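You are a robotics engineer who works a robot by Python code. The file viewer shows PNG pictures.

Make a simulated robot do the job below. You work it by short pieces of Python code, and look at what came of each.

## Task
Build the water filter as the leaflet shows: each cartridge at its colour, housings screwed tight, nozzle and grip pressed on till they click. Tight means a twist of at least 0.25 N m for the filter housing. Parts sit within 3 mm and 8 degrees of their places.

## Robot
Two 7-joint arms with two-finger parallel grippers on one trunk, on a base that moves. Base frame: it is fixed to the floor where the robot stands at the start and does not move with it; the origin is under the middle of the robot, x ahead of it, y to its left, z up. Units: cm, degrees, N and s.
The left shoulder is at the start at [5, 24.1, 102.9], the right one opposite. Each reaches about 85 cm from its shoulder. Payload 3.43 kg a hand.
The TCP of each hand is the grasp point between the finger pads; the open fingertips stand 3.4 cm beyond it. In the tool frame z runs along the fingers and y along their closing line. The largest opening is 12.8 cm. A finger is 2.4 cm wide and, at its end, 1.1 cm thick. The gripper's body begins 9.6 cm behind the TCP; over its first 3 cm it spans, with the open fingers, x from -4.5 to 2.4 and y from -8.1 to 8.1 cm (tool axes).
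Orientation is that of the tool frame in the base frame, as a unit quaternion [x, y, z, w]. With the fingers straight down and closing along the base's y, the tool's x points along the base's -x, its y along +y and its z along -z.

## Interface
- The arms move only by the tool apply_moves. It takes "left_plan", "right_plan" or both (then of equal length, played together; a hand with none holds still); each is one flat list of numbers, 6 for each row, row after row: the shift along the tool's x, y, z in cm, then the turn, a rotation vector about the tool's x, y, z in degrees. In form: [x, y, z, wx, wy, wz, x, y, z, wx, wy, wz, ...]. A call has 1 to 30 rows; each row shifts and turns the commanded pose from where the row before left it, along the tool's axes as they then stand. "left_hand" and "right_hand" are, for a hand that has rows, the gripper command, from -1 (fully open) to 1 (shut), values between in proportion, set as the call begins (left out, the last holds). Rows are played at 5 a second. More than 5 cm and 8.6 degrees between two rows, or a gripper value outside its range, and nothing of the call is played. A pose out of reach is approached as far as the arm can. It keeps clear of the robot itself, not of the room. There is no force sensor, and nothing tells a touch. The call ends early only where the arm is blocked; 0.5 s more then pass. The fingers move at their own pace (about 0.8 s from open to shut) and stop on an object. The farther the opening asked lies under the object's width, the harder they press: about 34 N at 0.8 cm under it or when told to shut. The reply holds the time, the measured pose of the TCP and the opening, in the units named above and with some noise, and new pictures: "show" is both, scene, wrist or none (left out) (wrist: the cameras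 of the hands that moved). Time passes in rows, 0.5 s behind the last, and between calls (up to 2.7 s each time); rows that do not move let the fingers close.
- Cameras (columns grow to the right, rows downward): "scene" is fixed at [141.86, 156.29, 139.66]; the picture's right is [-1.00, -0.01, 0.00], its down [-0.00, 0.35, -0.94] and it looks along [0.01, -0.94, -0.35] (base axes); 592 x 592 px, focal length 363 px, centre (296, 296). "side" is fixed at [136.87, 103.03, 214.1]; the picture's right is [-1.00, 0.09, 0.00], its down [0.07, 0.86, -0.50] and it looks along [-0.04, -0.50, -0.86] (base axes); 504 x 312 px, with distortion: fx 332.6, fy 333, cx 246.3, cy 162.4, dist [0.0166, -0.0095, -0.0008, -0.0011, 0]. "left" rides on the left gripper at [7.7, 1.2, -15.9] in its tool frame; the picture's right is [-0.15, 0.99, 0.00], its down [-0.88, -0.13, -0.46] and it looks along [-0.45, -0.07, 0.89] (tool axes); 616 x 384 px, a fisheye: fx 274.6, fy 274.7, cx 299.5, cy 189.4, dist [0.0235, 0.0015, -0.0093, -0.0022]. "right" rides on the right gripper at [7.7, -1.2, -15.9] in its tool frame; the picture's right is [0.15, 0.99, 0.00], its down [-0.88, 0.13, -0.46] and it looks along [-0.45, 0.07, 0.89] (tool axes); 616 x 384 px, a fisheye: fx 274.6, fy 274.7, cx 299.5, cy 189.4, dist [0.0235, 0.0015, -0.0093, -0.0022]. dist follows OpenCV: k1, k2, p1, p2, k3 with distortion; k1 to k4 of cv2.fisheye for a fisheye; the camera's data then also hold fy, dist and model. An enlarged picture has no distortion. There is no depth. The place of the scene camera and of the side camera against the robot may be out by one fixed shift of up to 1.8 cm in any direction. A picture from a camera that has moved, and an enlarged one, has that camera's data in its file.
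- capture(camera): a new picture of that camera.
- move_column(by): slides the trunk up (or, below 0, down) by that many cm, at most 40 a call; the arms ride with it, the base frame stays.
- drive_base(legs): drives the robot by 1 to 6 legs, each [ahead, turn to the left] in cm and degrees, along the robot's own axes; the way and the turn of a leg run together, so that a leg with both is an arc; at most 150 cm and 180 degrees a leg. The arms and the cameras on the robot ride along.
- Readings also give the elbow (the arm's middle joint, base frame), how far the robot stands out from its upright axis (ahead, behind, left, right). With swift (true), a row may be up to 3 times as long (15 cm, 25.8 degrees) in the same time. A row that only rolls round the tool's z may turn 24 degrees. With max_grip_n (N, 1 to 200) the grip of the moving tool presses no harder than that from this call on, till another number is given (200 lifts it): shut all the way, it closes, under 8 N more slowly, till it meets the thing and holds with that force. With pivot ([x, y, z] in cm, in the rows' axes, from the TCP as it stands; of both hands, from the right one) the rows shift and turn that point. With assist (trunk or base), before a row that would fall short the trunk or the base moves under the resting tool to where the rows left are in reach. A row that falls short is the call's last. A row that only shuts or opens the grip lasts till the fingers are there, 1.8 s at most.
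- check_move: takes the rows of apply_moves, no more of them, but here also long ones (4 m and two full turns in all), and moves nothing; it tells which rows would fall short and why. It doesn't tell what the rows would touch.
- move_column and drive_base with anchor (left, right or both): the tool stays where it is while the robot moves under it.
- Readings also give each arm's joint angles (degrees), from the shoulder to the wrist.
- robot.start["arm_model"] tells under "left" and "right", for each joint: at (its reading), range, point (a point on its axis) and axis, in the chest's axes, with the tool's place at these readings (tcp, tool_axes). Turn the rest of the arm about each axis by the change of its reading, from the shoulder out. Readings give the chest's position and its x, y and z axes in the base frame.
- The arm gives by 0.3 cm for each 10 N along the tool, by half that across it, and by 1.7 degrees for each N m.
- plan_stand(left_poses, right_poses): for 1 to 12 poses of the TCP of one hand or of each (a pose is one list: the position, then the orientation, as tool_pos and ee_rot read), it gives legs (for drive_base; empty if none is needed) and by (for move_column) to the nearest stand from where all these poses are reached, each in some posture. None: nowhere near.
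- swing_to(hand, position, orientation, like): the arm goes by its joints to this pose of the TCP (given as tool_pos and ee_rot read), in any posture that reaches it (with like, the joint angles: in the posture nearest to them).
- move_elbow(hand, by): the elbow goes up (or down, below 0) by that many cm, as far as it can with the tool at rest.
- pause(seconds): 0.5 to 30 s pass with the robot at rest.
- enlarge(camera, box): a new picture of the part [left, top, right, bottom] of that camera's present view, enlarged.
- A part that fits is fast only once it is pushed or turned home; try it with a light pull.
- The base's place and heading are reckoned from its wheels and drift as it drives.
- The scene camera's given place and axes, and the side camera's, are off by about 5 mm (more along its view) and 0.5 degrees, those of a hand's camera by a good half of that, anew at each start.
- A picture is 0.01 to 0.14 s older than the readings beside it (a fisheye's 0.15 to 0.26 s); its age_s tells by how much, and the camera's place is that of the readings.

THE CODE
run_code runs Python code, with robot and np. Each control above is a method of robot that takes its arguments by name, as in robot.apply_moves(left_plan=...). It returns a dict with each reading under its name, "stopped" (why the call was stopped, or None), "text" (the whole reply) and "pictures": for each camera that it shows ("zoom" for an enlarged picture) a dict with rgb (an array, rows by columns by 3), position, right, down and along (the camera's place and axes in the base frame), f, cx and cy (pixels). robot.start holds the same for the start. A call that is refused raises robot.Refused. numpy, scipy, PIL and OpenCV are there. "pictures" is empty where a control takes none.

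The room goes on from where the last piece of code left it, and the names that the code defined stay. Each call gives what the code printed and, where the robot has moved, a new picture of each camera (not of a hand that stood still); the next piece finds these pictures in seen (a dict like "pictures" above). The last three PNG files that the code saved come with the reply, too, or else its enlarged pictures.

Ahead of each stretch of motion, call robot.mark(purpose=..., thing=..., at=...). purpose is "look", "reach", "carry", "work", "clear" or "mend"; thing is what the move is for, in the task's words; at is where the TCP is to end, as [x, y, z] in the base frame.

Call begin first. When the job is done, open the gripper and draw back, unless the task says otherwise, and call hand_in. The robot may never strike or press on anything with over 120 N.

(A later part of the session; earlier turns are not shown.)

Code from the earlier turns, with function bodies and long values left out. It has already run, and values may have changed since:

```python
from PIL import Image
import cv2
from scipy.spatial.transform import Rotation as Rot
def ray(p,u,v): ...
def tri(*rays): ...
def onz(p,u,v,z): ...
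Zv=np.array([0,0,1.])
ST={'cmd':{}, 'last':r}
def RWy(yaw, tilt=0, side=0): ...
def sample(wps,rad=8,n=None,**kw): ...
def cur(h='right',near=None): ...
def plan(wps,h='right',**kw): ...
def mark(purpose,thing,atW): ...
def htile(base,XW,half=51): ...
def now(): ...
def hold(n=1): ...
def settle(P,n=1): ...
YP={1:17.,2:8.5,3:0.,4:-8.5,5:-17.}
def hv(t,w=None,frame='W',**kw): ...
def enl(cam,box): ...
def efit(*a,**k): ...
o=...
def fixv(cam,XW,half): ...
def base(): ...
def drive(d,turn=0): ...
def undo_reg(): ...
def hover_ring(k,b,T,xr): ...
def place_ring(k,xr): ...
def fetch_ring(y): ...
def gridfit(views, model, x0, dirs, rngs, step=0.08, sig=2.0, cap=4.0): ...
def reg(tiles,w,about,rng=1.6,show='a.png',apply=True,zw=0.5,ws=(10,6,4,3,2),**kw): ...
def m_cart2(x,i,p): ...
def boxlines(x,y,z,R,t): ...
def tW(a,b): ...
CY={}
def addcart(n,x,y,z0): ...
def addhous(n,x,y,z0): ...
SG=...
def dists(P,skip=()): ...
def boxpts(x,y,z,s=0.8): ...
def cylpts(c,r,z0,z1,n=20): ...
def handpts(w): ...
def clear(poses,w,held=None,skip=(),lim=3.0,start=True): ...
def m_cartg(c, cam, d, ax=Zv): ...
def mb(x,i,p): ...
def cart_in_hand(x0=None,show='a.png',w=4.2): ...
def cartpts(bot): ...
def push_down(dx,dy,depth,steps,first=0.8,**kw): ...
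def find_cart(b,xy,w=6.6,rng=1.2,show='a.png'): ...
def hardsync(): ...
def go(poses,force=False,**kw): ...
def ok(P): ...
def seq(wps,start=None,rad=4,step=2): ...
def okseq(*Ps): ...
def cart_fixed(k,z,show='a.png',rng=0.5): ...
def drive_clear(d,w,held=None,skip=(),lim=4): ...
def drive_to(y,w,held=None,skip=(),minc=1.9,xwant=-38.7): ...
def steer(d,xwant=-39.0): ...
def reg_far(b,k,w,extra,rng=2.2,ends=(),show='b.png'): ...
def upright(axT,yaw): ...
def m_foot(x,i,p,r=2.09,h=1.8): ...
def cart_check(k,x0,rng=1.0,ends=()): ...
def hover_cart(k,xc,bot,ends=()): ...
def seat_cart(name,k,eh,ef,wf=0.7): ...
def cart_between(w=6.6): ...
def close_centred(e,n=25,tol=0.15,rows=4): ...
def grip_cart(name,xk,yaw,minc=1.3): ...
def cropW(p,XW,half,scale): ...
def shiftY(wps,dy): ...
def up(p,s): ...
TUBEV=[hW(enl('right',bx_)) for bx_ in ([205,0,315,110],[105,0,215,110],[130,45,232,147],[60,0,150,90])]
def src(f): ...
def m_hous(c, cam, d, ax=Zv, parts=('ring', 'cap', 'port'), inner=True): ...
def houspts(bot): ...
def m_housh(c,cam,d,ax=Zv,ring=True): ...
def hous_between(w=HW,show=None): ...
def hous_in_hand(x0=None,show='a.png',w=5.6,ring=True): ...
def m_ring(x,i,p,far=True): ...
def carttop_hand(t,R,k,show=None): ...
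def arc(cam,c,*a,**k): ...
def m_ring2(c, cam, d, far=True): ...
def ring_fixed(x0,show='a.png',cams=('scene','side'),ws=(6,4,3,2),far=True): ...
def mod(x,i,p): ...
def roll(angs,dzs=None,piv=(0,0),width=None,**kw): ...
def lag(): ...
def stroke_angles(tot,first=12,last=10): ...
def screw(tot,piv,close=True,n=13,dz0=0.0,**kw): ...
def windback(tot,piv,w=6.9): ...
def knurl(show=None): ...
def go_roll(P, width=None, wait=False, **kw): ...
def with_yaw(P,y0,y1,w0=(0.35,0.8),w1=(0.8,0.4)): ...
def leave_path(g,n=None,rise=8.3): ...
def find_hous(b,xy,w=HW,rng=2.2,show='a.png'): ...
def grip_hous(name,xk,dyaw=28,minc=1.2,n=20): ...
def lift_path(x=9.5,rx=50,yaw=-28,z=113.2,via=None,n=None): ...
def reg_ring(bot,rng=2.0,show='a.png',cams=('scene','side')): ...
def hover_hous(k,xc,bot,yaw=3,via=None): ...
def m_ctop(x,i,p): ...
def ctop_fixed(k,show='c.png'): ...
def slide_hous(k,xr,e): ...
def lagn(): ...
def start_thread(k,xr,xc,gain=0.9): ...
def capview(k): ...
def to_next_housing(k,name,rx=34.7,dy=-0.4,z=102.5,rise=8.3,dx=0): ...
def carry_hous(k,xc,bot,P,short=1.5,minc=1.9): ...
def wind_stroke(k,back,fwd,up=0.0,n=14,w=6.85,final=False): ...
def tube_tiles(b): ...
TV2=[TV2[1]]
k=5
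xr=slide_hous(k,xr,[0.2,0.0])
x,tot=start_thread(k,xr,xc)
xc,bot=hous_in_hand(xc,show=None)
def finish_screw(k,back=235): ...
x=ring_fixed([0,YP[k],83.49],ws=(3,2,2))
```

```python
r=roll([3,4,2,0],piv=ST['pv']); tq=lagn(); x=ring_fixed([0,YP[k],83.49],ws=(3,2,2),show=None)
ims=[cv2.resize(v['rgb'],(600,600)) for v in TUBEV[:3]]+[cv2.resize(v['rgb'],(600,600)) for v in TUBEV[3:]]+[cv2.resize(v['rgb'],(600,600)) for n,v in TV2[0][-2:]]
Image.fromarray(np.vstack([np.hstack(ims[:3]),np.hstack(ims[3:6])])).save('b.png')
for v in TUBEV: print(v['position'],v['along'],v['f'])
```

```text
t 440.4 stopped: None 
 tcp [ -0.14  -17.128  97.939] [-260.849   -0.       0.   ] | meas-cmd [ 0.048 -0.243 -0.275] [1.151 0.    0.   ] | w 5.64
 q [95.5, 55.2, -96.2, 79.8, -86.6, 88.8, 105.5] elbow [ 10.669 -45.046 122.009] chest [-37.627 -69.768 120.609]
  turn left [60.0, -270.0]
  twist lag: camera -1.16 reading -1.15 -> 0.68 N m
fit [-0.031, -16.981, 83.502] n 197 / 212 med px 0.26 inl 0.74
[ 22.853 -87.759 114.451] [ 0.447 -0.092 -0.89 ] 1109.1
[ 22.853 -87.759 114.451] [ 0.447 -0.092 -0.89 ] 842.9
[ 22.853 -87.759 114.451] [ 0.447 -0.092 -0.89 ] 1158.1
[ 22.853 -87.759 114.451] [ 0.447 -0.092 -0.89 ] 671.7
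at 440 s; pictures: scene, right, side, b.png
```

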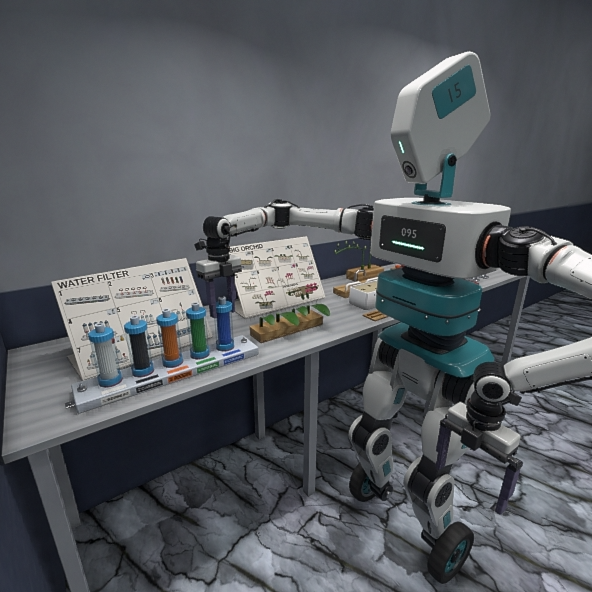

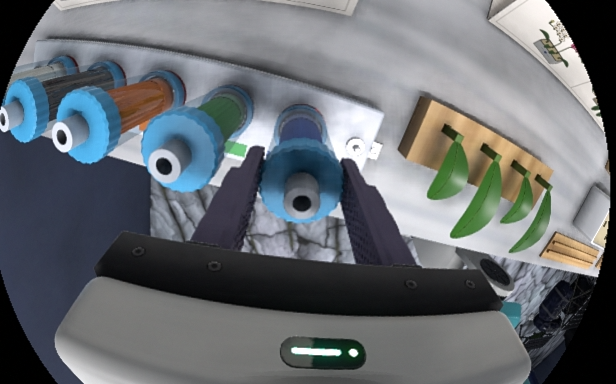

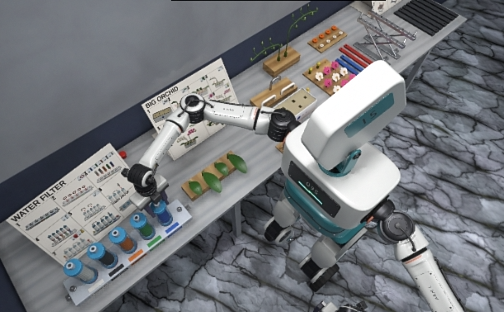

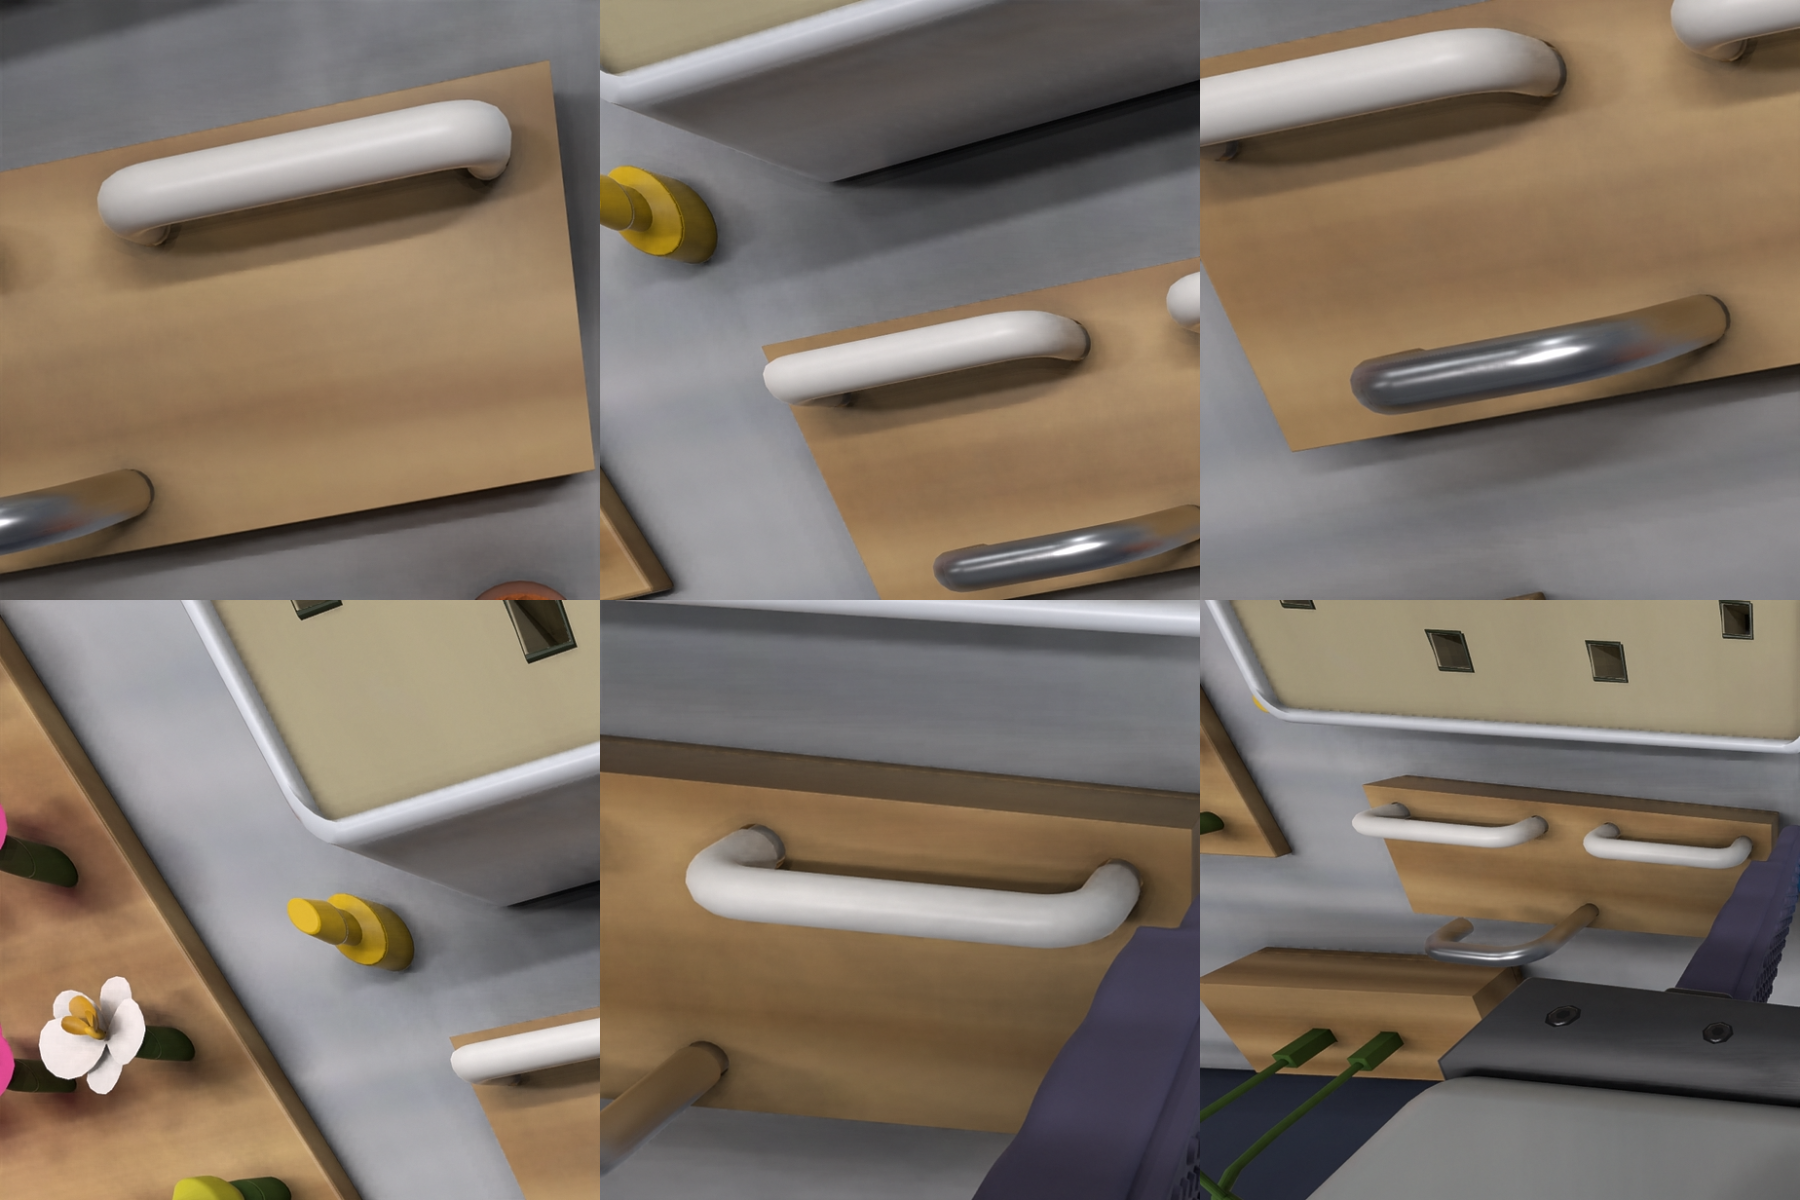

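```python
def tube_curve(span,Rb,L0,L1,n=(5,7,10)):
    # in the tube's own frame: u along the bar (legs at +-span/2), w up (bar axis at 0); leg ends at -L0 (u<0), -L1 (u>0)
    a=np.linspace(0,np.pi/2,n[1]+2)[1:-1]; h=span/2; P=[];T=[]
    for s,L in ((-1,L0),(1,L1)):
        if L>Rb+0.05:
            for z in np.linspace(-L,-Rb,n[0]): P.append([s*h,z]); T.append([0,1])
        for t in a: P.append([s*(h-Rb+Rb*np.cos(t)),-Rb+Rb*np.sin(t)]); T.append([-s*np.sin(t),np.cos(t)])
    for u in np.linspace(-h+Rb,h-Rb,n[2]): P.append([u,0]); T.append([1,0])
    return np.array(P),np.array(T)
def tube_sil(C,T,cam,r):
    V=C-cam; N=np.cross(T,V); N/=np.linalg.norm(N,axis=1)[:,None]+1e-9
    return [(C+r*N,T),(C-r*N,T)]
def m_tube(c,Rm,cam,span,Rb,L0,L1,r):
    # Rm columns: bar direction, normal, up
    P,T=tube_curve(span,Rb,L0,L1); C=np.array(c)+np.outer(P[:,0],Rm[:,0])+np.outer(P[:,1],Rm[:,2]); T3=np.outer(T[:,0],Rm[:,0])+np.outer(T[:,1],Rm[:,2])
    return tube_sil(C,T3,cam,r)
def RT_(yaw,rx=0,ry=0): return Rot.from_euler('ZYX',[90+yaw,ry,rx],degrees=True).as_matrix()
v1=dict(TV2[0])['t1b']; v2=dict(TV2[0])['t2']; v3=dict(TV2[0])['sp']
H1_=v1['rgb'].shape[0]/600
def P6(v,u,w,z): s=v['rgb'].shape[0]/600; return onz(v,[u*s,w*s],z)
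for z in (82,82.5,83):
    a=P6(v1,160,246,z); b_=P6(v1,518,282,z); print(z,a,b_,np.linalg.norm(a-b_),P6(v1,105,460,z))
ims=[fixv(cn,[20,-98,85],40)['rgb'] for cn in ('scene','side')]
Image.fromarray(np.hstack([cv2.resize(i,(int(i.shape[1]*700/i.shape[0]),700)) for i in ims])).save('a.png')
```

```text
Traceback (most recent call last):
  File "code153", line 22, in <module>
    a=P6(v1,160,246,z); b_=P6(v1,518,282,z); print(z,a,b_,np.linalg.norm(a-b_),P6(v1,105,460,z))
  File "code153", line 20, in P6
    def P6(v,u,w,z): s=v['rgb'].shape[0]/600; return onz(v,[u*s,w*s],z)
                                                     ~~~^^^^^^^^^^^^^^^
TypeError: onz() missing 1 required positional argument: 'z'
at 440 s; pictures: none, as the robot has not moved
```

```python
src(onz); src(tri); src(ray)
def P6(v,u,w,z): s=v['rgb'].shape[0]/600; return onz(v,u*s,w*s,z)
for z in (82,82.5,83):
    a=P6(v1,160,246,z); b_=P6(v1,518,282,z); print(z,a,b_,np.linalg.norm(a-b_),P6(v1,105,460,z))
ims=[fixv(cn,[20,-98,85],40)['rgb'] for cn in ('scene','side')]
Image.fromarray(np.hstack([cv2.resize(i,(int(i.shape[1]*700/i.shape[0]),700)) for i in ims])).save('a.png')
```

```text
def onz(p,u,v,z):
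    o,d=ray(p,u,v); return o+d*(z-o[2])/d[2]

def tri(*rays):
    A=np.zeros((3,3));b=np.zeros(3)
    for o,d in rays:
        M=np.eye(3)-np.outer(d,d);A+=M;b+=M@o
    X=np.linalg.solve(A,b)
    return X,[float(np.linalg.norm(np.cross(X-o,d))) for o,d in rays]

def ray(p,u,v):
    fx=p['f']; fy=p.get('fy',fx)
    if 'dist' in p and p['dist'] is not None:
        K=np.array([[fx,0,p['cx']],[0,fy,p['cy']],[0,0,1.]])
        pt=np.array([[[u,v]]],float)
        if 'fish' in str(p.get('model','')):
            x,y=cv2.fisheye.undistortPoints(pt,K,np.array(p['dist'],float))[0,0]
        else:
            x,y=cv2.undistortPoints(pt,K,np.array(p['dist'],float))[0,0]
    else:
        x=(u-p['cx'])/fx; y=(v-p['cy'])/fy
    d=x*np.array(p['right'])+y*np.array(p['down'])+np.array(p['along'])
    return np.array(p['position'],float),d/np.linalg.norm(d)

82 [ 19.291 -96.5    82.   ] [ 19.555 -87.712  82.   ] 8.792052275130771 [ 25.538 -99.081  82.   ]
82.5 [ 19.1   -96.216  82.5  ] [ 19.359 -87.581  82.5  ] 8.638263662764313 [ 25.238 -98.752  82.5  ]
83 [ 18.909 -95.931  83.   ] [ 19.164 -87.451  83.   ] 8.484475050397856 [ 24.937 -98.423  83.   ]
at 440 s; pictures: a.png
```

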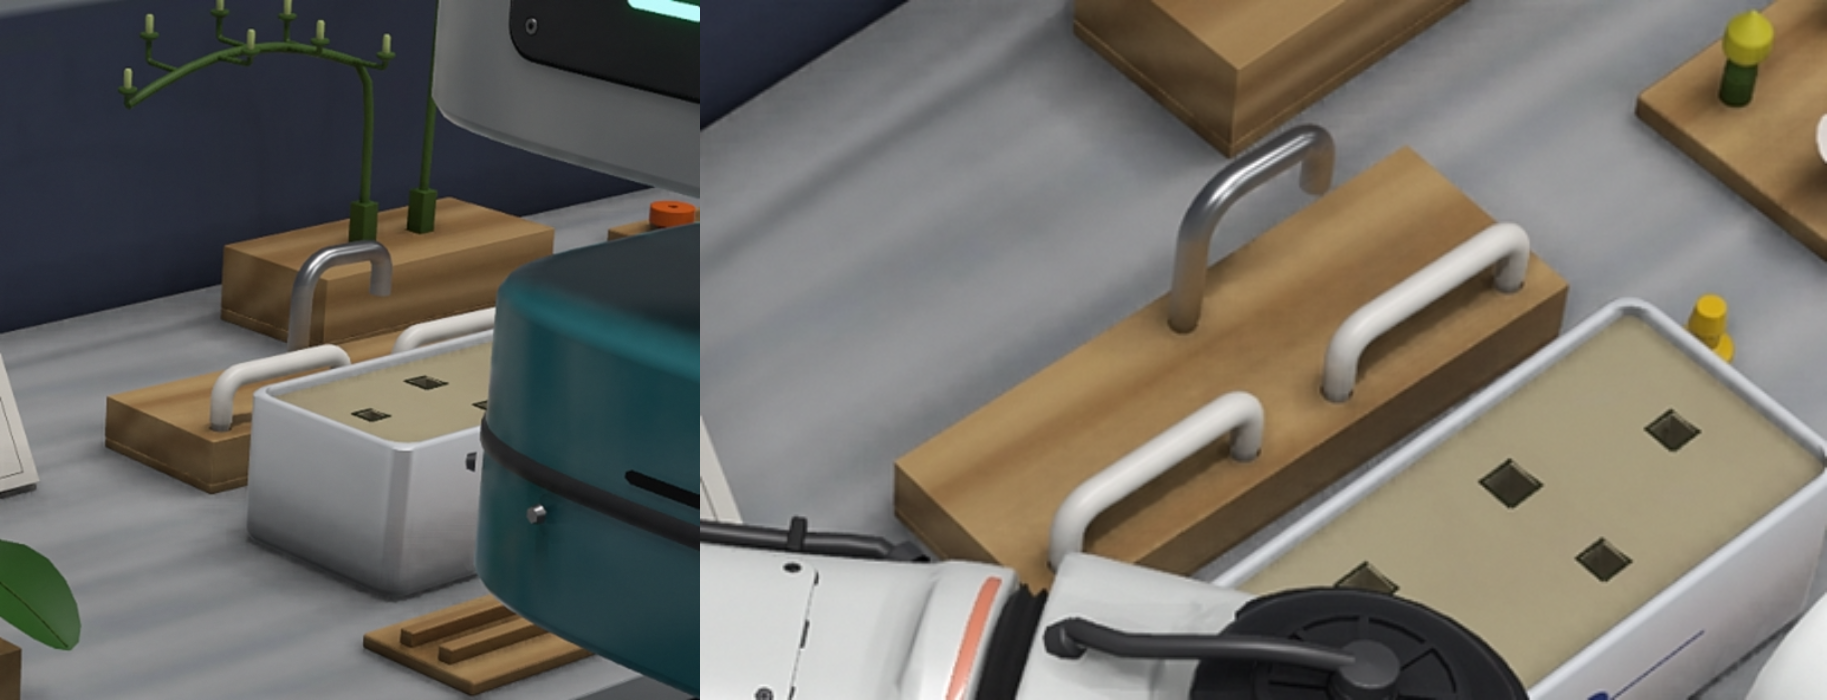

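```python
FV=[fixv(cn,[20,-98,85],32) for cn in ('scene','side')]
def tube_model(x,i,p,off):
    # x: cx,cy,cz,yaw,Rb,r
    return m_tube(np.array(x[:3])+off,RT_(x[3]),p['position'],8.5,x[4],x[2]-83.25,x[2]-83.25,x[5])
x0=np.array([19.04,-91.7,85.5,-1.7,1.2,0.5])
x0=gridfit([v1],lambda x,i,p:tube_model(x,i,p,0),x0,np.eye(6)[:3],(0.3,0.3,0.8),step=0.06)
xt1=efit([v1],lambda x,i,p:tube_model(x,i,p,0),x0,ws=(10,8,5,3,2),thr=1.0,show='a.png')
# tube 2 in the side view + hand view
x0=xt1+[-0.35,-12.3,0,0,0,0]
x0=gridfit([v2],lambda x,i,p:tube_model(x,i,p,0),x0,np.eye(6)[:2],(0.6,1.5),step=0.06)
xt2=efit([v2],lambda x,i,p:tube_model(x,i,p,0),x0,ws=(8,5,3,2),thr=1.0,show='b.png')
mod=lambda x,i,p:m_tube(xt1[:3]+x[:3],RT_(xt1[3]),p['position'],8.5,xt1[4],xt1[2]-83.25,xt1[2]-83.25,xt1[5])+m_tube(xt2[:3]+x[:3],RT_(xt2[3]),p['position'],8.5,xt1[4],xt1[2]-83.25,xt1[2]-83.25,xt1[5])
o=gridfit(FV,mod,[-0.9,0.4,0],np.eye(3),(1.2,1.5,0.3),step=0.1); o=efit(FV,mod,o,ws=(5,3,2),thr=1.0,show='c.png')
```

```text
grid [ 0.   -0.18  0.1 ] score 205 next 203
Traceback (most recent call last):
  File "code155", line 7, in <module>
    xt1=efit([v1],lambda x,i,p:tube_model(x,i,p,0),x0,ws=(10,8,5,3,2),thr=1.0,show='a.png')
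  File "code40", line 4, in efit
    x=_efit(*a,**k)
  File "code17", line 52, in efit
    s=least_squares(f,x,loss='cauchy',f_scale=max(0.4,w/5),x_scale=0.1,diff_step=None); x=s.x
  File "code17", line 49, in f
    r=[(((proj(p,pts(x,i,p)[0])-o[0])*o[1]).sum(1))*o[2] for i,(p,o) in enumerate(zip(views,obs))]
          ~~~~~~~~~~~~~~~~~~~~~^~~~~
ValueError: operands could not be broadcast together with shapes (48,2) (68,2)
at 440 s; pictures: 958_zoom.png, 959_zoom.png
```

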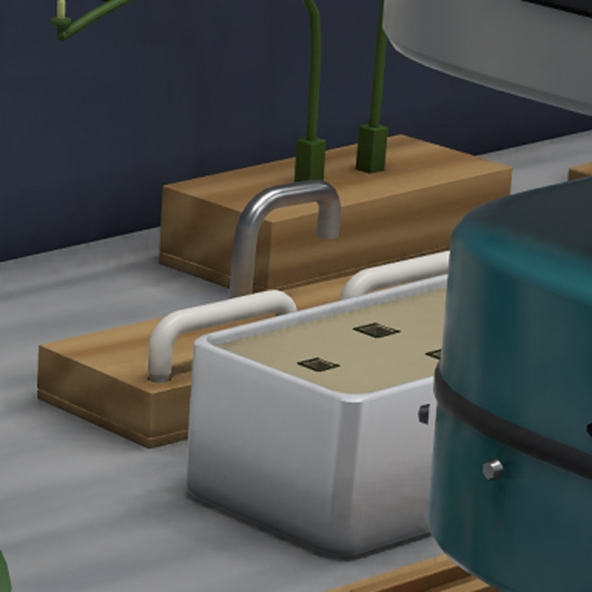

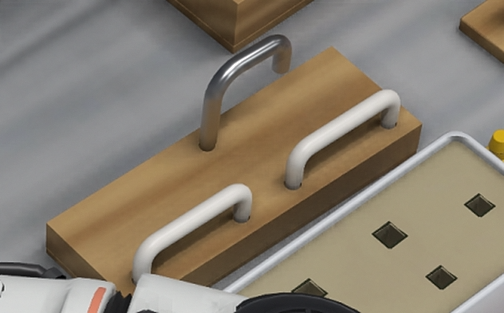

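```python
def tube_curve(span,Rb,L0,L1,n=(5,7,10)):
    a=np.linspace(0,np.pi/2,n[1]+2)[1:-1]; h=span/2; P=[];T=[]
    for s,L in ((-1,L0),(1,L1)):
        for z in np.linspace(-L,-Rb,n[0]): P.append([s*h,z]); T.append([0,1])
        for t in a: P.append([s*(h-Rb+Rb*np.cos(t)),-Rb+Rb*np.sin(t)]); T.append([-s*np.sin(t),np.cos(t)])
    for u in np.linspace(-h+Rb,h-Rb,n[2]): P.append([u,0]); T.append([1,0])
    return np.array(P),np.array(T)
sc_,sd_=FV
A1=tri(ray(sc_,160,378),ray(sd_,143,283)); A3=tri(ray(sc_,241,300),ray(sd_,207,147)); print(A1,A3)
for nm,(u,w) in dict(t1a=(143,283),t1b=(242,217),t2a=(293,184),t2b=(389,122),sp=(207,147)).items(): print(nm,onz(sd_,u,w,83.0))
def two(x,i,p):
    return m_tube([x[0],x[1],x[2]],RT_(x[3]),p['position'],8.5,x[4],2.3,2.3,x[5])+m_tube([x[6],x[7],x[2]],RT_(x[8]),p['position'],8.5,x[4],2.3,2.3,x[5])
c1=(onz(sd_,143,283,83.0)+onz(sd_,242,217,83.0))/2; c2=(onz(sd_,293,184,83.0)+onz(sd_,389,122,83.0))/2
x0=np.array([c1[0],c1[1],85.7,-1,1.2,0.5,c2[0],c2[1],-1])
x0=gridfit(FV,two,x0,np.eye(9)[2:3],(0.8,),step=0.05)
xf2=efit(FV,two,x0,ws=(6,4,3,2),thr=1.0,show='a.png',prior=lambda x:np.array([(x[4]-1.2)*2,(x[5]-0.5)*2]))
x0=np.array([19.04,-91.7,xf2[2],-1.7,xf2[4],xf2[5]]); tm=lambda x,i,p:m_tube(x[:3],RT_(x[3]),p['position'],8.5,x[4],2.3,2.3,x[5])
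x0=gridfit([v1],tm,x0,np.eye(6)[:2],(0.5,0.5),step=0.05)
xt1=efit([v1],tm,x0,ws=(8,5,3,2),thr=1.0,show='b.png',prior=lambda x:np.array([(x[2]-xf2[2])*5]))
```

```text
(array([ 17.813, -86.783,  83.254]), [0.04043011552010436, 0.040430115520075964]) (array([ 22.998, -97.282,  84.061]), [0.050609781070006764, 0.05060978107003029])
t1a [ 17.936 -86.963  83.   ]
t1b [ 17.784 -95.548  83.   ]
t2a [  17.642 -100.023   83.   ]
t2b [  17.36  -108.646   83.   ]
sp [ 23.702 -97.962  83.   ]
grid [0.4] score 739 next 562
fit [17.992, -91.261, 85.873, -2.284, 1.223, 0.582, 17.488, -104.28, -2.384] n 241 / 272 med px 0.21 inl 0.87
grid [-0.05  0.05] score 203 next 148
fit [19.03, -91.674, 85.836, -1.385, 1.202, 0.586] n 53 / 68 med px 0.12 inl 0.92
at 440 s; pictures: a.png, b.png
```

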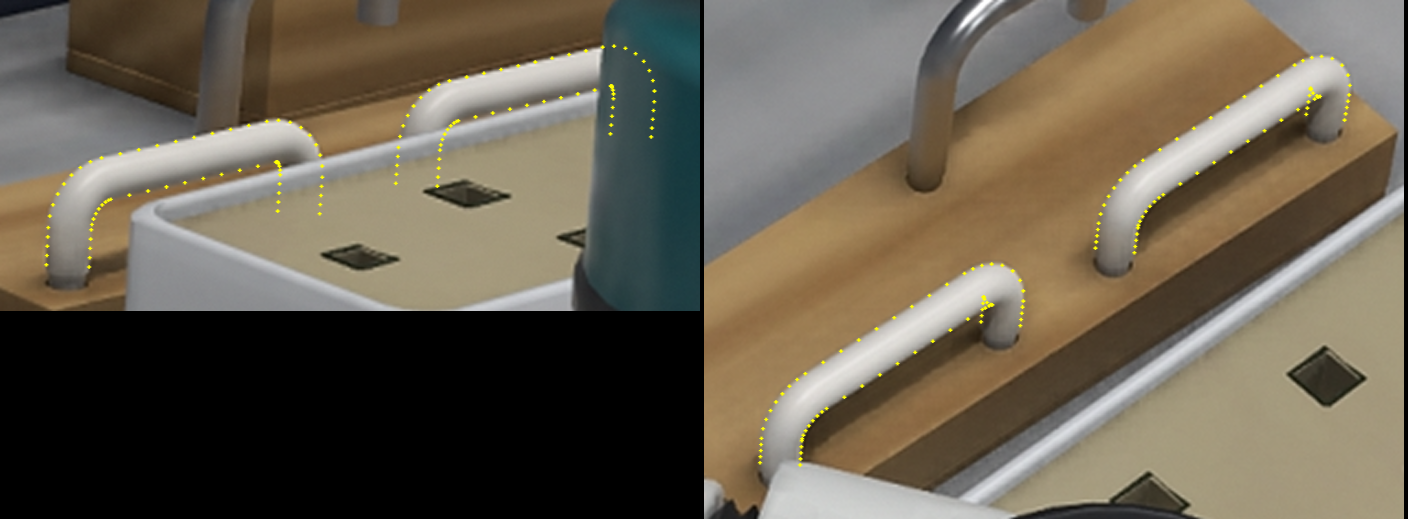

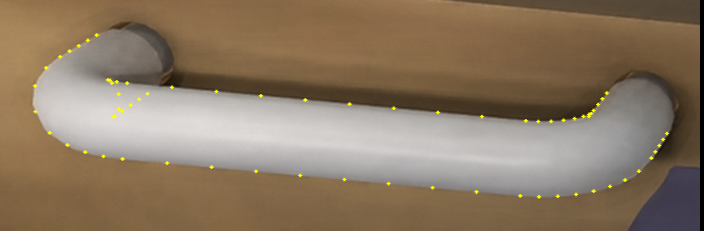

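```python
TR=0.585; TRB=1.2
def m_spout(x,cam,L1=None):
    # x: long leg x,y, bar z, yaw, span, Rb, r, free-leg length
    Rm=RT_(x[3]); c=np.array([x[0],x[1],x[2]])-Rm[:,0]*x[4]/2
    L=m_tube(c,Rm,cam,x[4],x[5],x[7]-0.15,(x[2]-83.4) if L1 is None else L1,x[6]); e=c-Rm[:,0]*x[4]/2-Zv*x[7]
    return L+[arc(cam,e,x[6],'near',8,span=60)]
print(tri(ray(sc_,328,235),ray(sd_,283,72)),tri(ray(sc_,290,192),ray(sd_,250,52)))
x0=np.array([23.6,-97.95,89.3,-2.3,6.0,1.5,0.585,2.5]); sm=lambda x,i,p:m_spout(x,p['position'])
x0=gridfit(FV,sm,x0,np.eye(8)[[2,4]],(1.2,1.2),step=0.08)
xs=efit(FV,sm,x0,ws=(8,6,4,3,2),thr=1.0,show='a.png',prior=lambda x:np.array([(x[6]-0.585)*3,(x[3]+2.3)*0.3]))
xs2=np.r_[xs[0]+1.04,xs[1]-0.41,xs[2],-1.4,xs[4:]]
xs2=gridfit([v3],sm,xs2,np.eye(8)[:2],(0.5,0.5),step=0.05)
xs2=efit([v3],sm,xs2,ws=(8,6,4,3,2),thr=1.0,show='b.png',prior=lambda x:np.array([(x[2]-xs[2])*10,(x[6]-0.585)*3]))
```

```text
(array([  23.026, -103.766,   86.539]), [0.07091450835361415, 0.07091450835359422]) (array([  24.001, -101.537,   89.089]), [0.005031304073191418, 0.005031304073188379])
grid [-0.24  0.08] score 495 next 391
fit [23.748, -98.167, 89.082, -1.962, 6.04, 1.924, 0.59, 2.79] n 145 / 152 med px 0.26 inl 0.86
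grid [0.05 0.2 ] score 188 next 137
fit [24.842, -98.34, 89.082, -1.282, 6.081, 2.13, 0.587, 2.766] n 55 / 76 med px 0.22 inl 0.87
at 440 s; pictures: a.png, b.png
```

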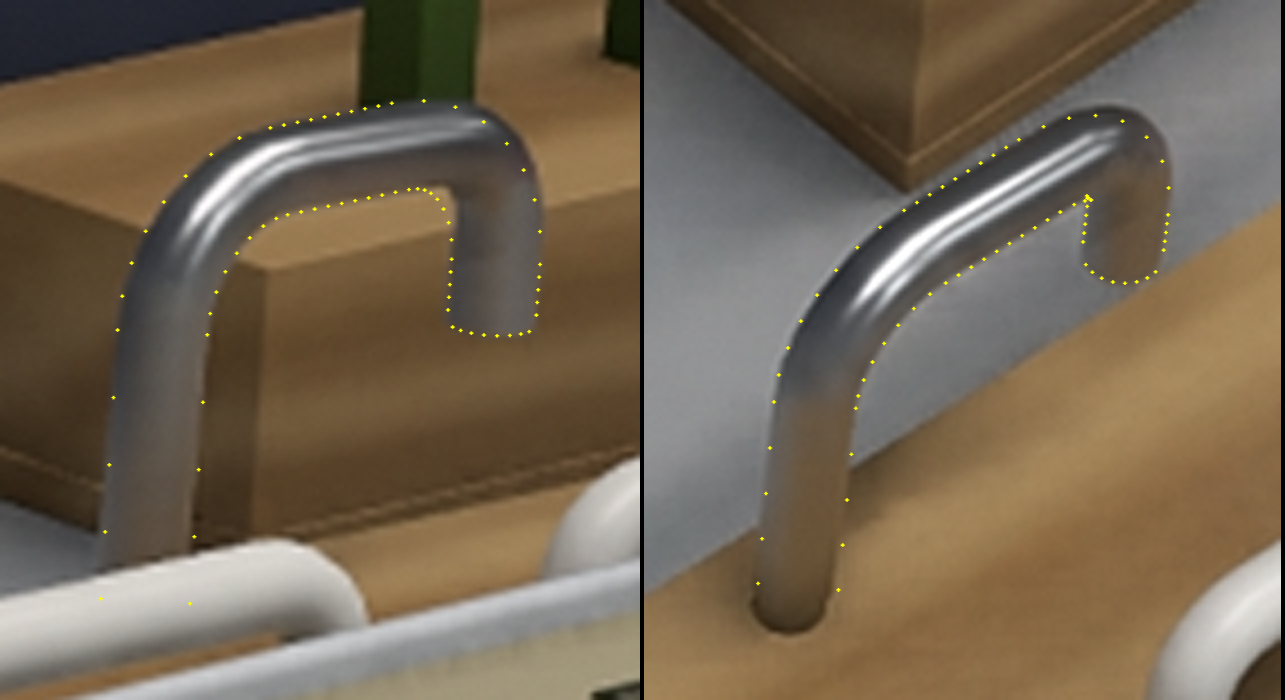

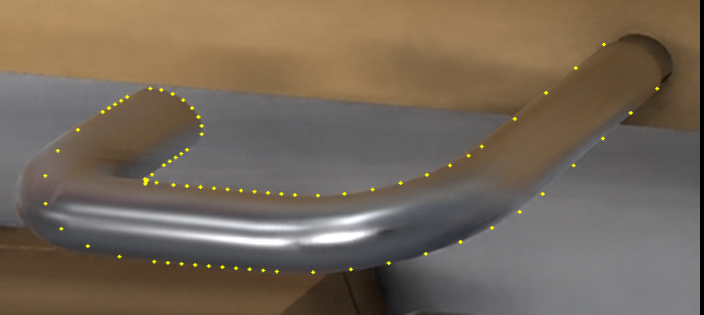

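```python
addhous('H5',0,YP[5],83.49); CY.pop('c5',None)
def addtube(n,c,yaw,zlow=83.0):
    d=RT_(yaw)[:,0]*4.25; c=np.array(c,float); lo=np.array([0,0,c[2]-zlow]); SG[n]=[(c-d,c+d),(c-d,c-d-lo),(c+d,c+d-lo)]
addtube('t1',[17.99,-91.26,85.86],-2.3); addtube('t2',[17.49,-104.28,85.86],-2.3)
SG['spout']=[(np.array([23.7,-98.1,83]),np.array([23.7,-98.1,89.1])),(np.array([23.7,-98.1,89.1]),np.array([23.5,-104.25,89.1])),(np.array([23.5,-104.25,89.1]),np.array([23.5,-104.25,86.3]))]
c=cur(); g=np.array([18.3,base()[0][1]+35,94.5,-182,0,0])
P=sample([c,c+[0,0,8.3,0,0,0],np.r_[9,-26,104,c[3],0,0],np.r_[g[:3],c[3],0,0]],rad=4.0,v0=1.2,v1=0.8,n=13); P=with_yaw(P,c[3],g[3]); print(np.round(P[:,:4],1))
cl=clear(P,7.0,skip=('H5',)); assert all(v[0]>0.55 for v in cl.values()); cl=clear(P[3:],7.0,start=False); assert all(v[0]>1.4 for v in cl.values())
mark('clear','filter housing',g); r=go(np.vstack([hold(1),P]),width=6.9)
mark('reach','U-tube',[18,-91.3,87.4]); r=drive_to(-91.3,6.9)
b,t,R=now()
def find_tube(b,c0,w,rng=2.0,show='a.png',yaw=-1.8):
    v=hv(htile(b,[c0[0],c0[1],85],75),w); tm=lambda x,i,p:m_tube(x[:3],RT_(x[3]),p['position'],8.5,TRB,2.3,2.3,TR)
    x0=gridfit([v],tm,[c0[0],c0[1],85.85,yaw],np.eye(4)[:2],(rng,rng),step=0.06)
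    return efit([v],tm,x0,ws=(10,8,5,3,2),thr=1.0,show=show,prior=lambda x:np.array([(x[2]-85.85)*10]))
xt=find_tube(b,[18.5,-91.5],6.9)
```

```text
[[  -0.2  -16.9   99.1 -259.5]
 [  -0.2  -16.9  101.1 -253.9]
 [  -0.   -17.   104.1 -246.8]
 [   1.9  -18.9  105.9 -239.8]
 [   4.3  -21.3  105.3 -232.7]
 [   6.7  -23.8  104.6 -225.7]
 [   9.1  -26.1  103.5 -218.7]
 [  11.3  -28.1  101.7 -211.6]
 [  13.3  -30.1   99.6 -204.6]
 [  15.4  -32.    97.5 -197.5]
 [  17.   -33.5   95.8 -190.5]
 [  18.   -34.4   94.8 -184.8]
 [  18.3  -34.8   94.5 -182. ]]
clearance {'H4': (0.7, [-0.2, -16.9, 99.1, -259.5])}
clearance {'H5': (1.8, [4.3, -21.3, 105.3, -232.7])}
t 444.6 stopped: None 
 tcp [ 18.26  -34.779  94.569] [-181.819   -0.072   -0.218] | meas-cmd [-0.04  -0.011  0.069] [ 0.181 -0.072 -0.218] | w 6.94
 q [93.1, 94.5, -97.4, 96.1, -90.5, 85.6, 3.9] elbow [ 17.356 -64.834 120.119] chest [-37.592 -69.771 120.659]
clearance {'planter': (2.8, [18.3, -89.8, 94.5, -182.0])}
moved 58.35517543457478 heading 38.98463208611223 -> 37.83478314584572
t 447.7 stopped: None 
 tcp [ 18.653 -94.212  94.659] [-183.015   -0.179   -0.183] | meas-cmd [0.224 0.037 0.159] [ 0.135 -0.179 -0.183] | w 6.94
 q [93.1, 94.6, -97.4, 96.2, -90.5, 85.6, 3.9] elbow [  17.441 -124.188  120.149] chest [ -38.154 -128.124  120.709]
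(array([ -38.154, -128.124]), np.float64(-0.7085939754220079))
now [ 18.724 -94.149  94.53 ] [-183.052   -0.193   -0.174] | -cmd [ 0.036  0.032 -0.065] [ 0.004 -0.044 -0.031]
grid [ 0.22 -1.7 ] score 234 next 206
fit [18.741, -93.317, 85.862, -1.358] n 65 / 68 med px 0.18 inl 0.80
at 448 s; pictures: scene, right, left, side, a.png
```

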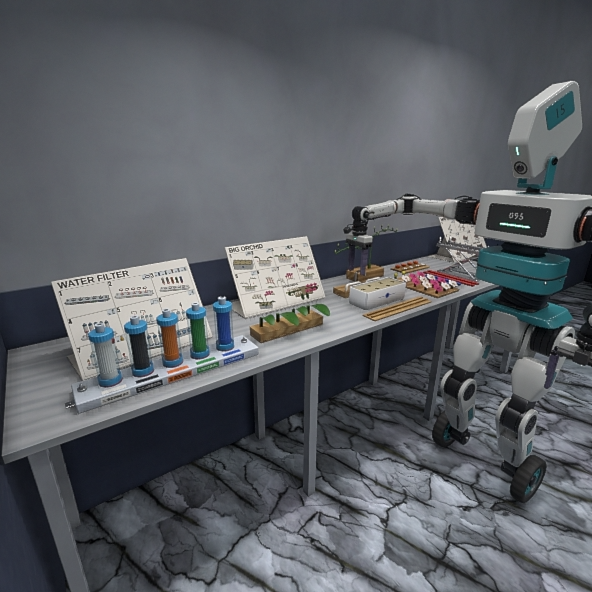

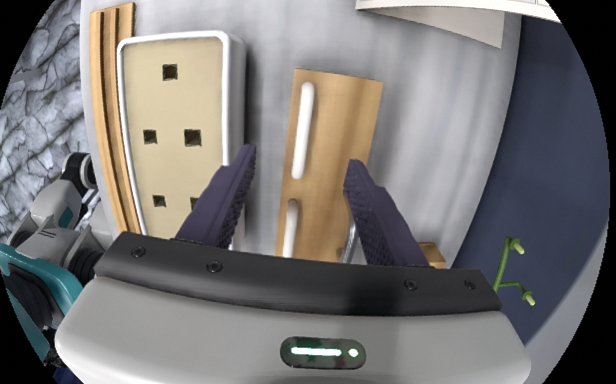

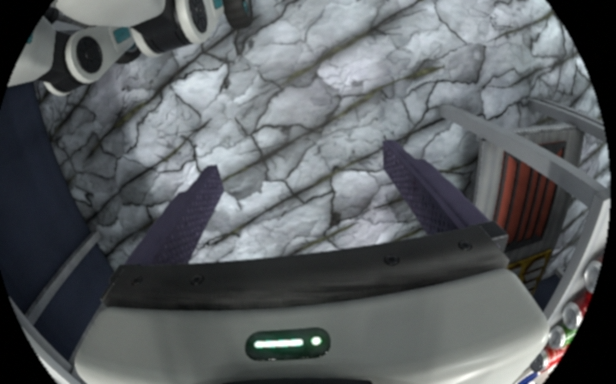

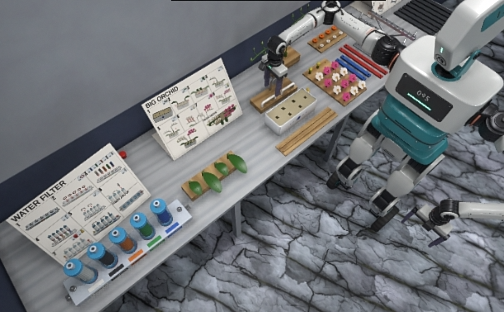

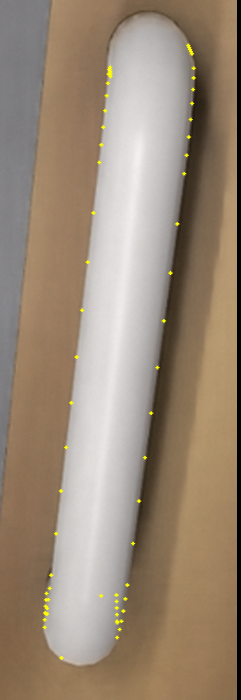

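```python
def curve2(span,Ra,Rb,La,Lb,ds=0.02):
    # dense centre line, own frame (u, 0, w): leg a at u=-span/2, leg b at +span/2
    h=span/2; L=[]
    L.append([[-h,z] for z in np.arange(-La,-Ra,ds)]); L.append([[-h+Ra-Ra*np.cos(t),-Ra+Ra*np.sin(t)] for t in np.arange(0,np.pi/2,ds/Ra/4)])
    L.append([[u,0] for u in np.arange(-h+Ra,h-Rb,ds)]); L.append([[h-Rb+Rb*np.sin(t),-Rb+Rb*np.cos(t)] for t in np.arange(0,np.pi/2,ds/Rb/4)]); L.append([[h,z] for z in np.arange(-Rb,-Lb,-ds)])
    P=np.vstack([l for l in L if len(l)]); return np.c_[P[:,0],np.zeros(len(P)),P[:,1]]
def envelope(Cl,Rm,t,cam,r,gap=0.22,keep=None):
    C=Cl@Rm.T+t; T=np.gradient(C,axis=0); T/=np.linalg.norm(T,axis=1)[:,None]; V=C-cam; D=np.linalg.norm(V,axis=1); V/=D[:,None]
    N=np.cross(T,V); N/=np.linalg.norm(N,axis=1)[:,None]+1e-12; out=[]; sub=slice(None,None,3)
    for s in (1,-1):
        S=C+s*r*N; U=S-cam; U/=np.linalg.norm(U,axis=1)[:,None]
        d=np.linalg.norm(np.cross(U[:,None,:],(C[sub]-cam)[None]),axis=2).min(1); okk=d>r*0.985; last=None
        for j in np.where(okk)[0]:
            if keep is not None and not keep(Cl[j]): continue
            if last is None or np.linalg.norm(U[j]-last)*D[j]>gap: out.append((Cl[j],s*N[j],np.cross(N[j],V[j]))); last=U[j]
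    return [np.array([o[i] for o in out]) for i in range(3)]
def fit_swept(views,Cl,pose,x0,r=TR,extra=None,grid=None,keep=None,wss=((10,8,5),(4,3,2)),**kw):
    x=np.array(x0,float)
    for it,ws in enumerate(wss):
        Rm,t=pose(x); E=[envelope(Cl,Rm,t,np.array(p['position']),r,keep=keep) for p in views]
        def mod(x,i,p):
            Rm,t=pose(x); e=E[i]; return [(e[0]@Rm.T+t+r*e[1],e[2])]+([] if extra is None else extra(Rm,t,np.array(p['position']),x))
        if it==0 and grid is not None:
            x=gridfit(views,mod,x,*grid[:2],step=grid[2]); Rm,t=pose(x); E=[envelope(Cl,Rm,t,np.array(p['position']),r,keep=keep) for p in views]
        k2=dict(kw); 
        if it<len(wss)-1: k2['show']=None; k2['verbose']=False
        x=efit(views,mod,x,ws=ws,thr=1.0,**k2)
    return x
CT0=curve2(8.5,TRB,TRB,2.5,2.5)
def find_tube(b,c0,w,rng=2.0,show='a.png',yaw=-1.8):
    v=hv(htile(b,[c0[0],c0[1],85],75),w)
    return fit_swept([v],CT0,lambda x:(RT_(x[3]),np.array(x[:3])),[c0[0],c0[1],85.85,yaw],grid=(np.eye(4)[:2],(rng,rng),0.06),show=show,prior=lambda x:np.array([(x[2]-85.85)*10]))
xt=find_tube(b,xt,6.9,rng=1.0)
xt2=find_tube(b,xt[:2]+[-0.35,-13.0],6.9,rng=1.0,show='b.png')
```

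```text
grid [ 0.02 -0.04] score 312 next 278
fit [18.739, -93.332, 85.855, -1.376] n 78 / 78 med px 0.05 inl 0.92
grid [-0.04  0.74] score 179 next 174
fit [18.441, -106.26, 85.857, -1.298] n 43 / 74 med px 0.07 inl 1.00
at 448 s; pictures: a.png, b.png
```

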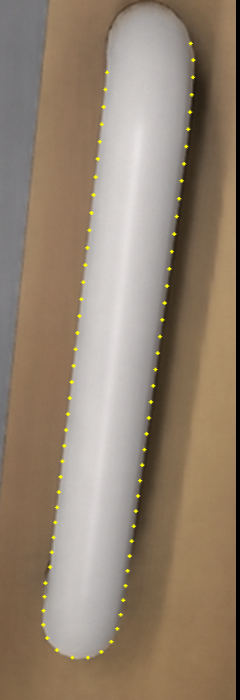

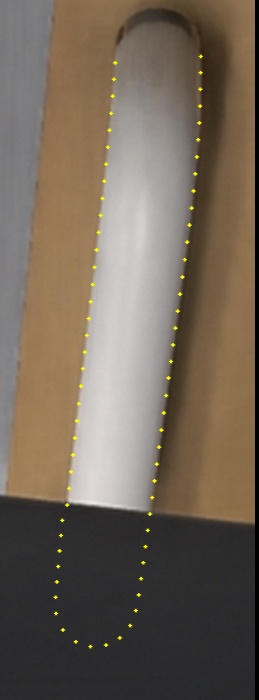

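```python
RTT=np.array([[1,0,0],[0,-1,0],[0,0,-1.]])   # tube frame in the tool frame: bar along tool x, up = -tool z
def tpose(x): return Rot.from_rotvec(x[3:6],degrees=True).as_matrix()@RTT,np.array(x[:3])
def tube_in_hand(x0,w,Cl=None,show='a.png',grid=(0.5,0.4),extra=None,zw=3,box=[215,70,385,240]):
    t=enl('right',box); v=hv(t,w,'T',dil=4); ST['tile']=t; x0=np.array(x0,float)
    x=fit_swept([v],CT0 if Cl is None else Cl,tpose,x0,grid=(np.eye(6)[:2],grid,0.05),extra=extra,show=show,prior=lambda x:np.r_[(x[2]-x0[2])*zw,(x[3:5]-x0[3:5])*0.6])
    return x
def to_tube(xt):
    g=np.array([xt[0],xt[1],87.4,-180+xt[3],0,0])
    P=settle(plan([g+[0,0,4.0,0,0,0],g],rad=2.0,v0=1.0,v1=0.4,acc=1.1,vmax=3.0),2)
    mark('reach','U-tube',g); r=go(P,width=3.4); b,t,R=now()
    return tube_in_hand([0,0,t[2]-85.855,0,0,0],3.4)
e=to_tube(xt)
```

```text
t 449.3 stopped: None 
 tcp [ 18.682 -93.277  87.389] [-181.347    0.072   -0.145] | meas-cmd [-0.057  0.055 -0.011] [ 0.028  0.072 -0.145] | w 3.44
 q [85.2, 90.2, -102.9, 91.7, -90.4, 72.4, 2.1] elbow [  16.941 -121.91   120.109] chest [ -38.056 -127.728  120.639]
now [ 18.84  -93.247  87.304] [-181.427    0.052   -0.123] | -cmd [ 0.101  0.085 -0.096] [-0.051  0.052 -0.123]
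grid [0.5  0.05] score 289 next 262
fit [0.089, 0.045, 1.615, -2.611, 7.42, -0.151] n 79 / 80 med px 0.18 inl 0.86
at 449 s; pictures: scene, right, side, a.png
```

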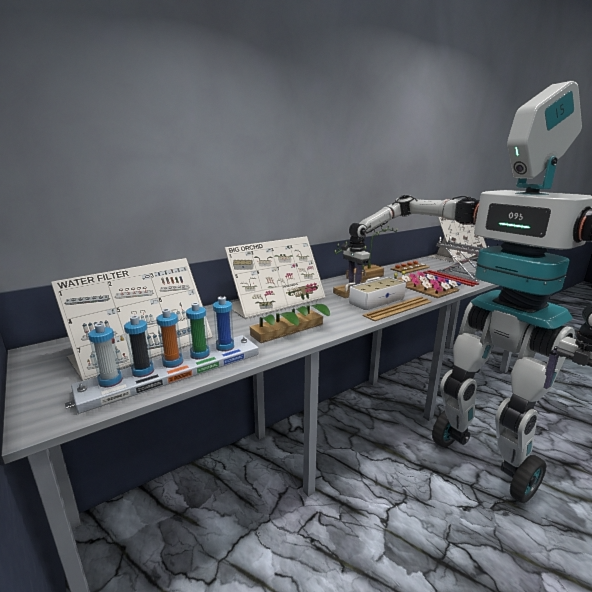

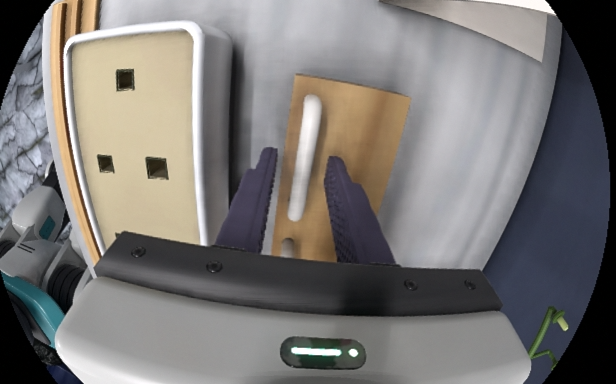

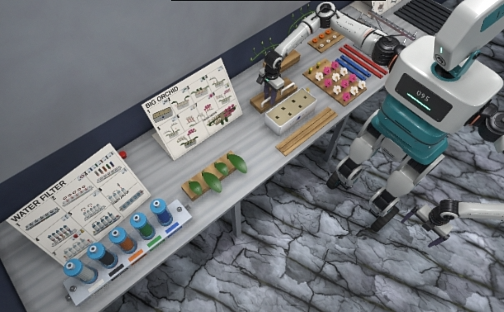

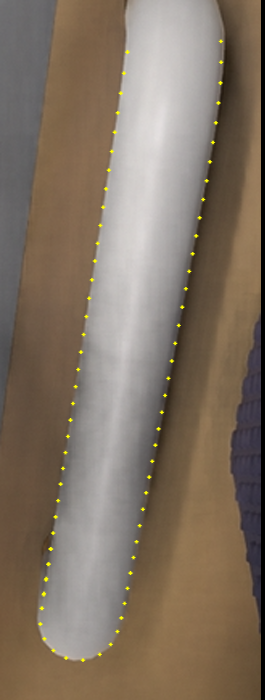

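```python
def tube_in_hand(x0,w,Cl=None,show='a.png',grid=(0.3,0.4),extra=None,zw=30,aw=20,box=[215,70,385,240]):
    t=enl('right',box); v=hv(t,w,'T',dil=4); ST['tile']=t; x0=np.array(x0,float)
    x=fit_swept([v],CT0 if Cl is None else Cl,tpose,x0,grid=(np.eye(6)[:2],grid,0.05),extra=extra,show=show,prior=lambda x:np.r_[(x[2]-x0[2])*zw,(x[3:5]-x0[3:5])*aw])
    return x
e=tube_in_hand([0,0,1.5,0,0,0],3.4); assert abs(e[1])<0.5 and abs(e[0])<0.5 and abs(e[5])<1
def close_on(e,n=30):
    if abs(e[1])>0.08 or abs(e[0])>0.2:
        c=cur(); c[:3]+=RWy(*c[3:])@np.array([e[0],e[1],0]); print('centre by',e[:2]); return go(np.array([c]*5),width=0,max_grip_n=n,force=True)
    return go(hold(1),width=0,max_grip_n=n)
r=close_on(e); xh=tube_in_hand([e[0],0,1.5,0,0,0],1.2,show='b.png')
```

```text
grid [0.3  0.05] score 277 next 257
fit [0.651, 0.037, 1.433, 0.001, 0.001, 0.08] n 73 / 75 med px 0.11 inl 0.92
Traceback (most recent call last):
  File "code161", line 5, in <module>
    e=tube_in_hand([0,0,1.5,0,0,0],3.4); assert abs(e[1])<0.5 and abs(e[0])<0.5 and abs(e[5])<1
                                                ^^^^^^^^^^^^^^^^^^^^^^^^^^^^^^^^^^^^^^^^^^^^^^^
AssertionError
at 449 s; pictures: a.png
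```

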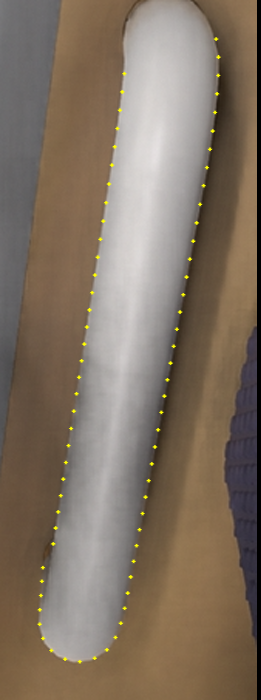

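```python
r=close_on(e); xh=tube_in_hand([0,0,1.45,0,0,0],1.2,show='b.png')
```

```text
Traceback (most recent call last):
  File "code162", line 1, in <module>
    r=close_on(e); xh=tube_in_hand([0,0,1.45,0,0,0],1.2,show='b.png')
      ^^^^^^^^
NameError: name 'close_on' is not defined
at 449 s; pictures: none, as the robot has not moved
```

```python
def close_on(e,n=30):
    if abs(e[1])>0.08 or abs(e[0])>0.2:
        c=cur(); c[:3]+=RWy(*c[3:])@np.array([e[0],e[1],0]); print('centre by',e[:2]); return go(np.array([c]*5),width=0,max_grip_n=n,force=True)
    return go(hold(1),width=0,max_grip_n=n)
r=close_on(e); xh=tube_in_hand([0,0,1.45,0,0,0],1.2,show='b.png')
```

```text
centre by [0.651 0.037]
t 450.9 stopped: None 
 tcp [ 18.621 -92.551  87.319] [-181.347    0.072   -0.145] | meas-cmd [-0.17   0.131 -0.081] [ 0.028  0.072 -0.145] | w 1.07
 q [85.1, 89.1, -102.7, 90.6, -90.2, 72.5, 2.0] elbow [  16.884 -121.404  119.779] chest [ -38.056 -127.728  120.639]
grid [-0.   -0.05] score 133 next 74
fit [-0.072, -0.001, 1.447, 0.001, 0.001, 0.2] n 33 / 76 med px 0.26 inl 0.91
at 451 s; pictures: scene, right, side, b.png
```

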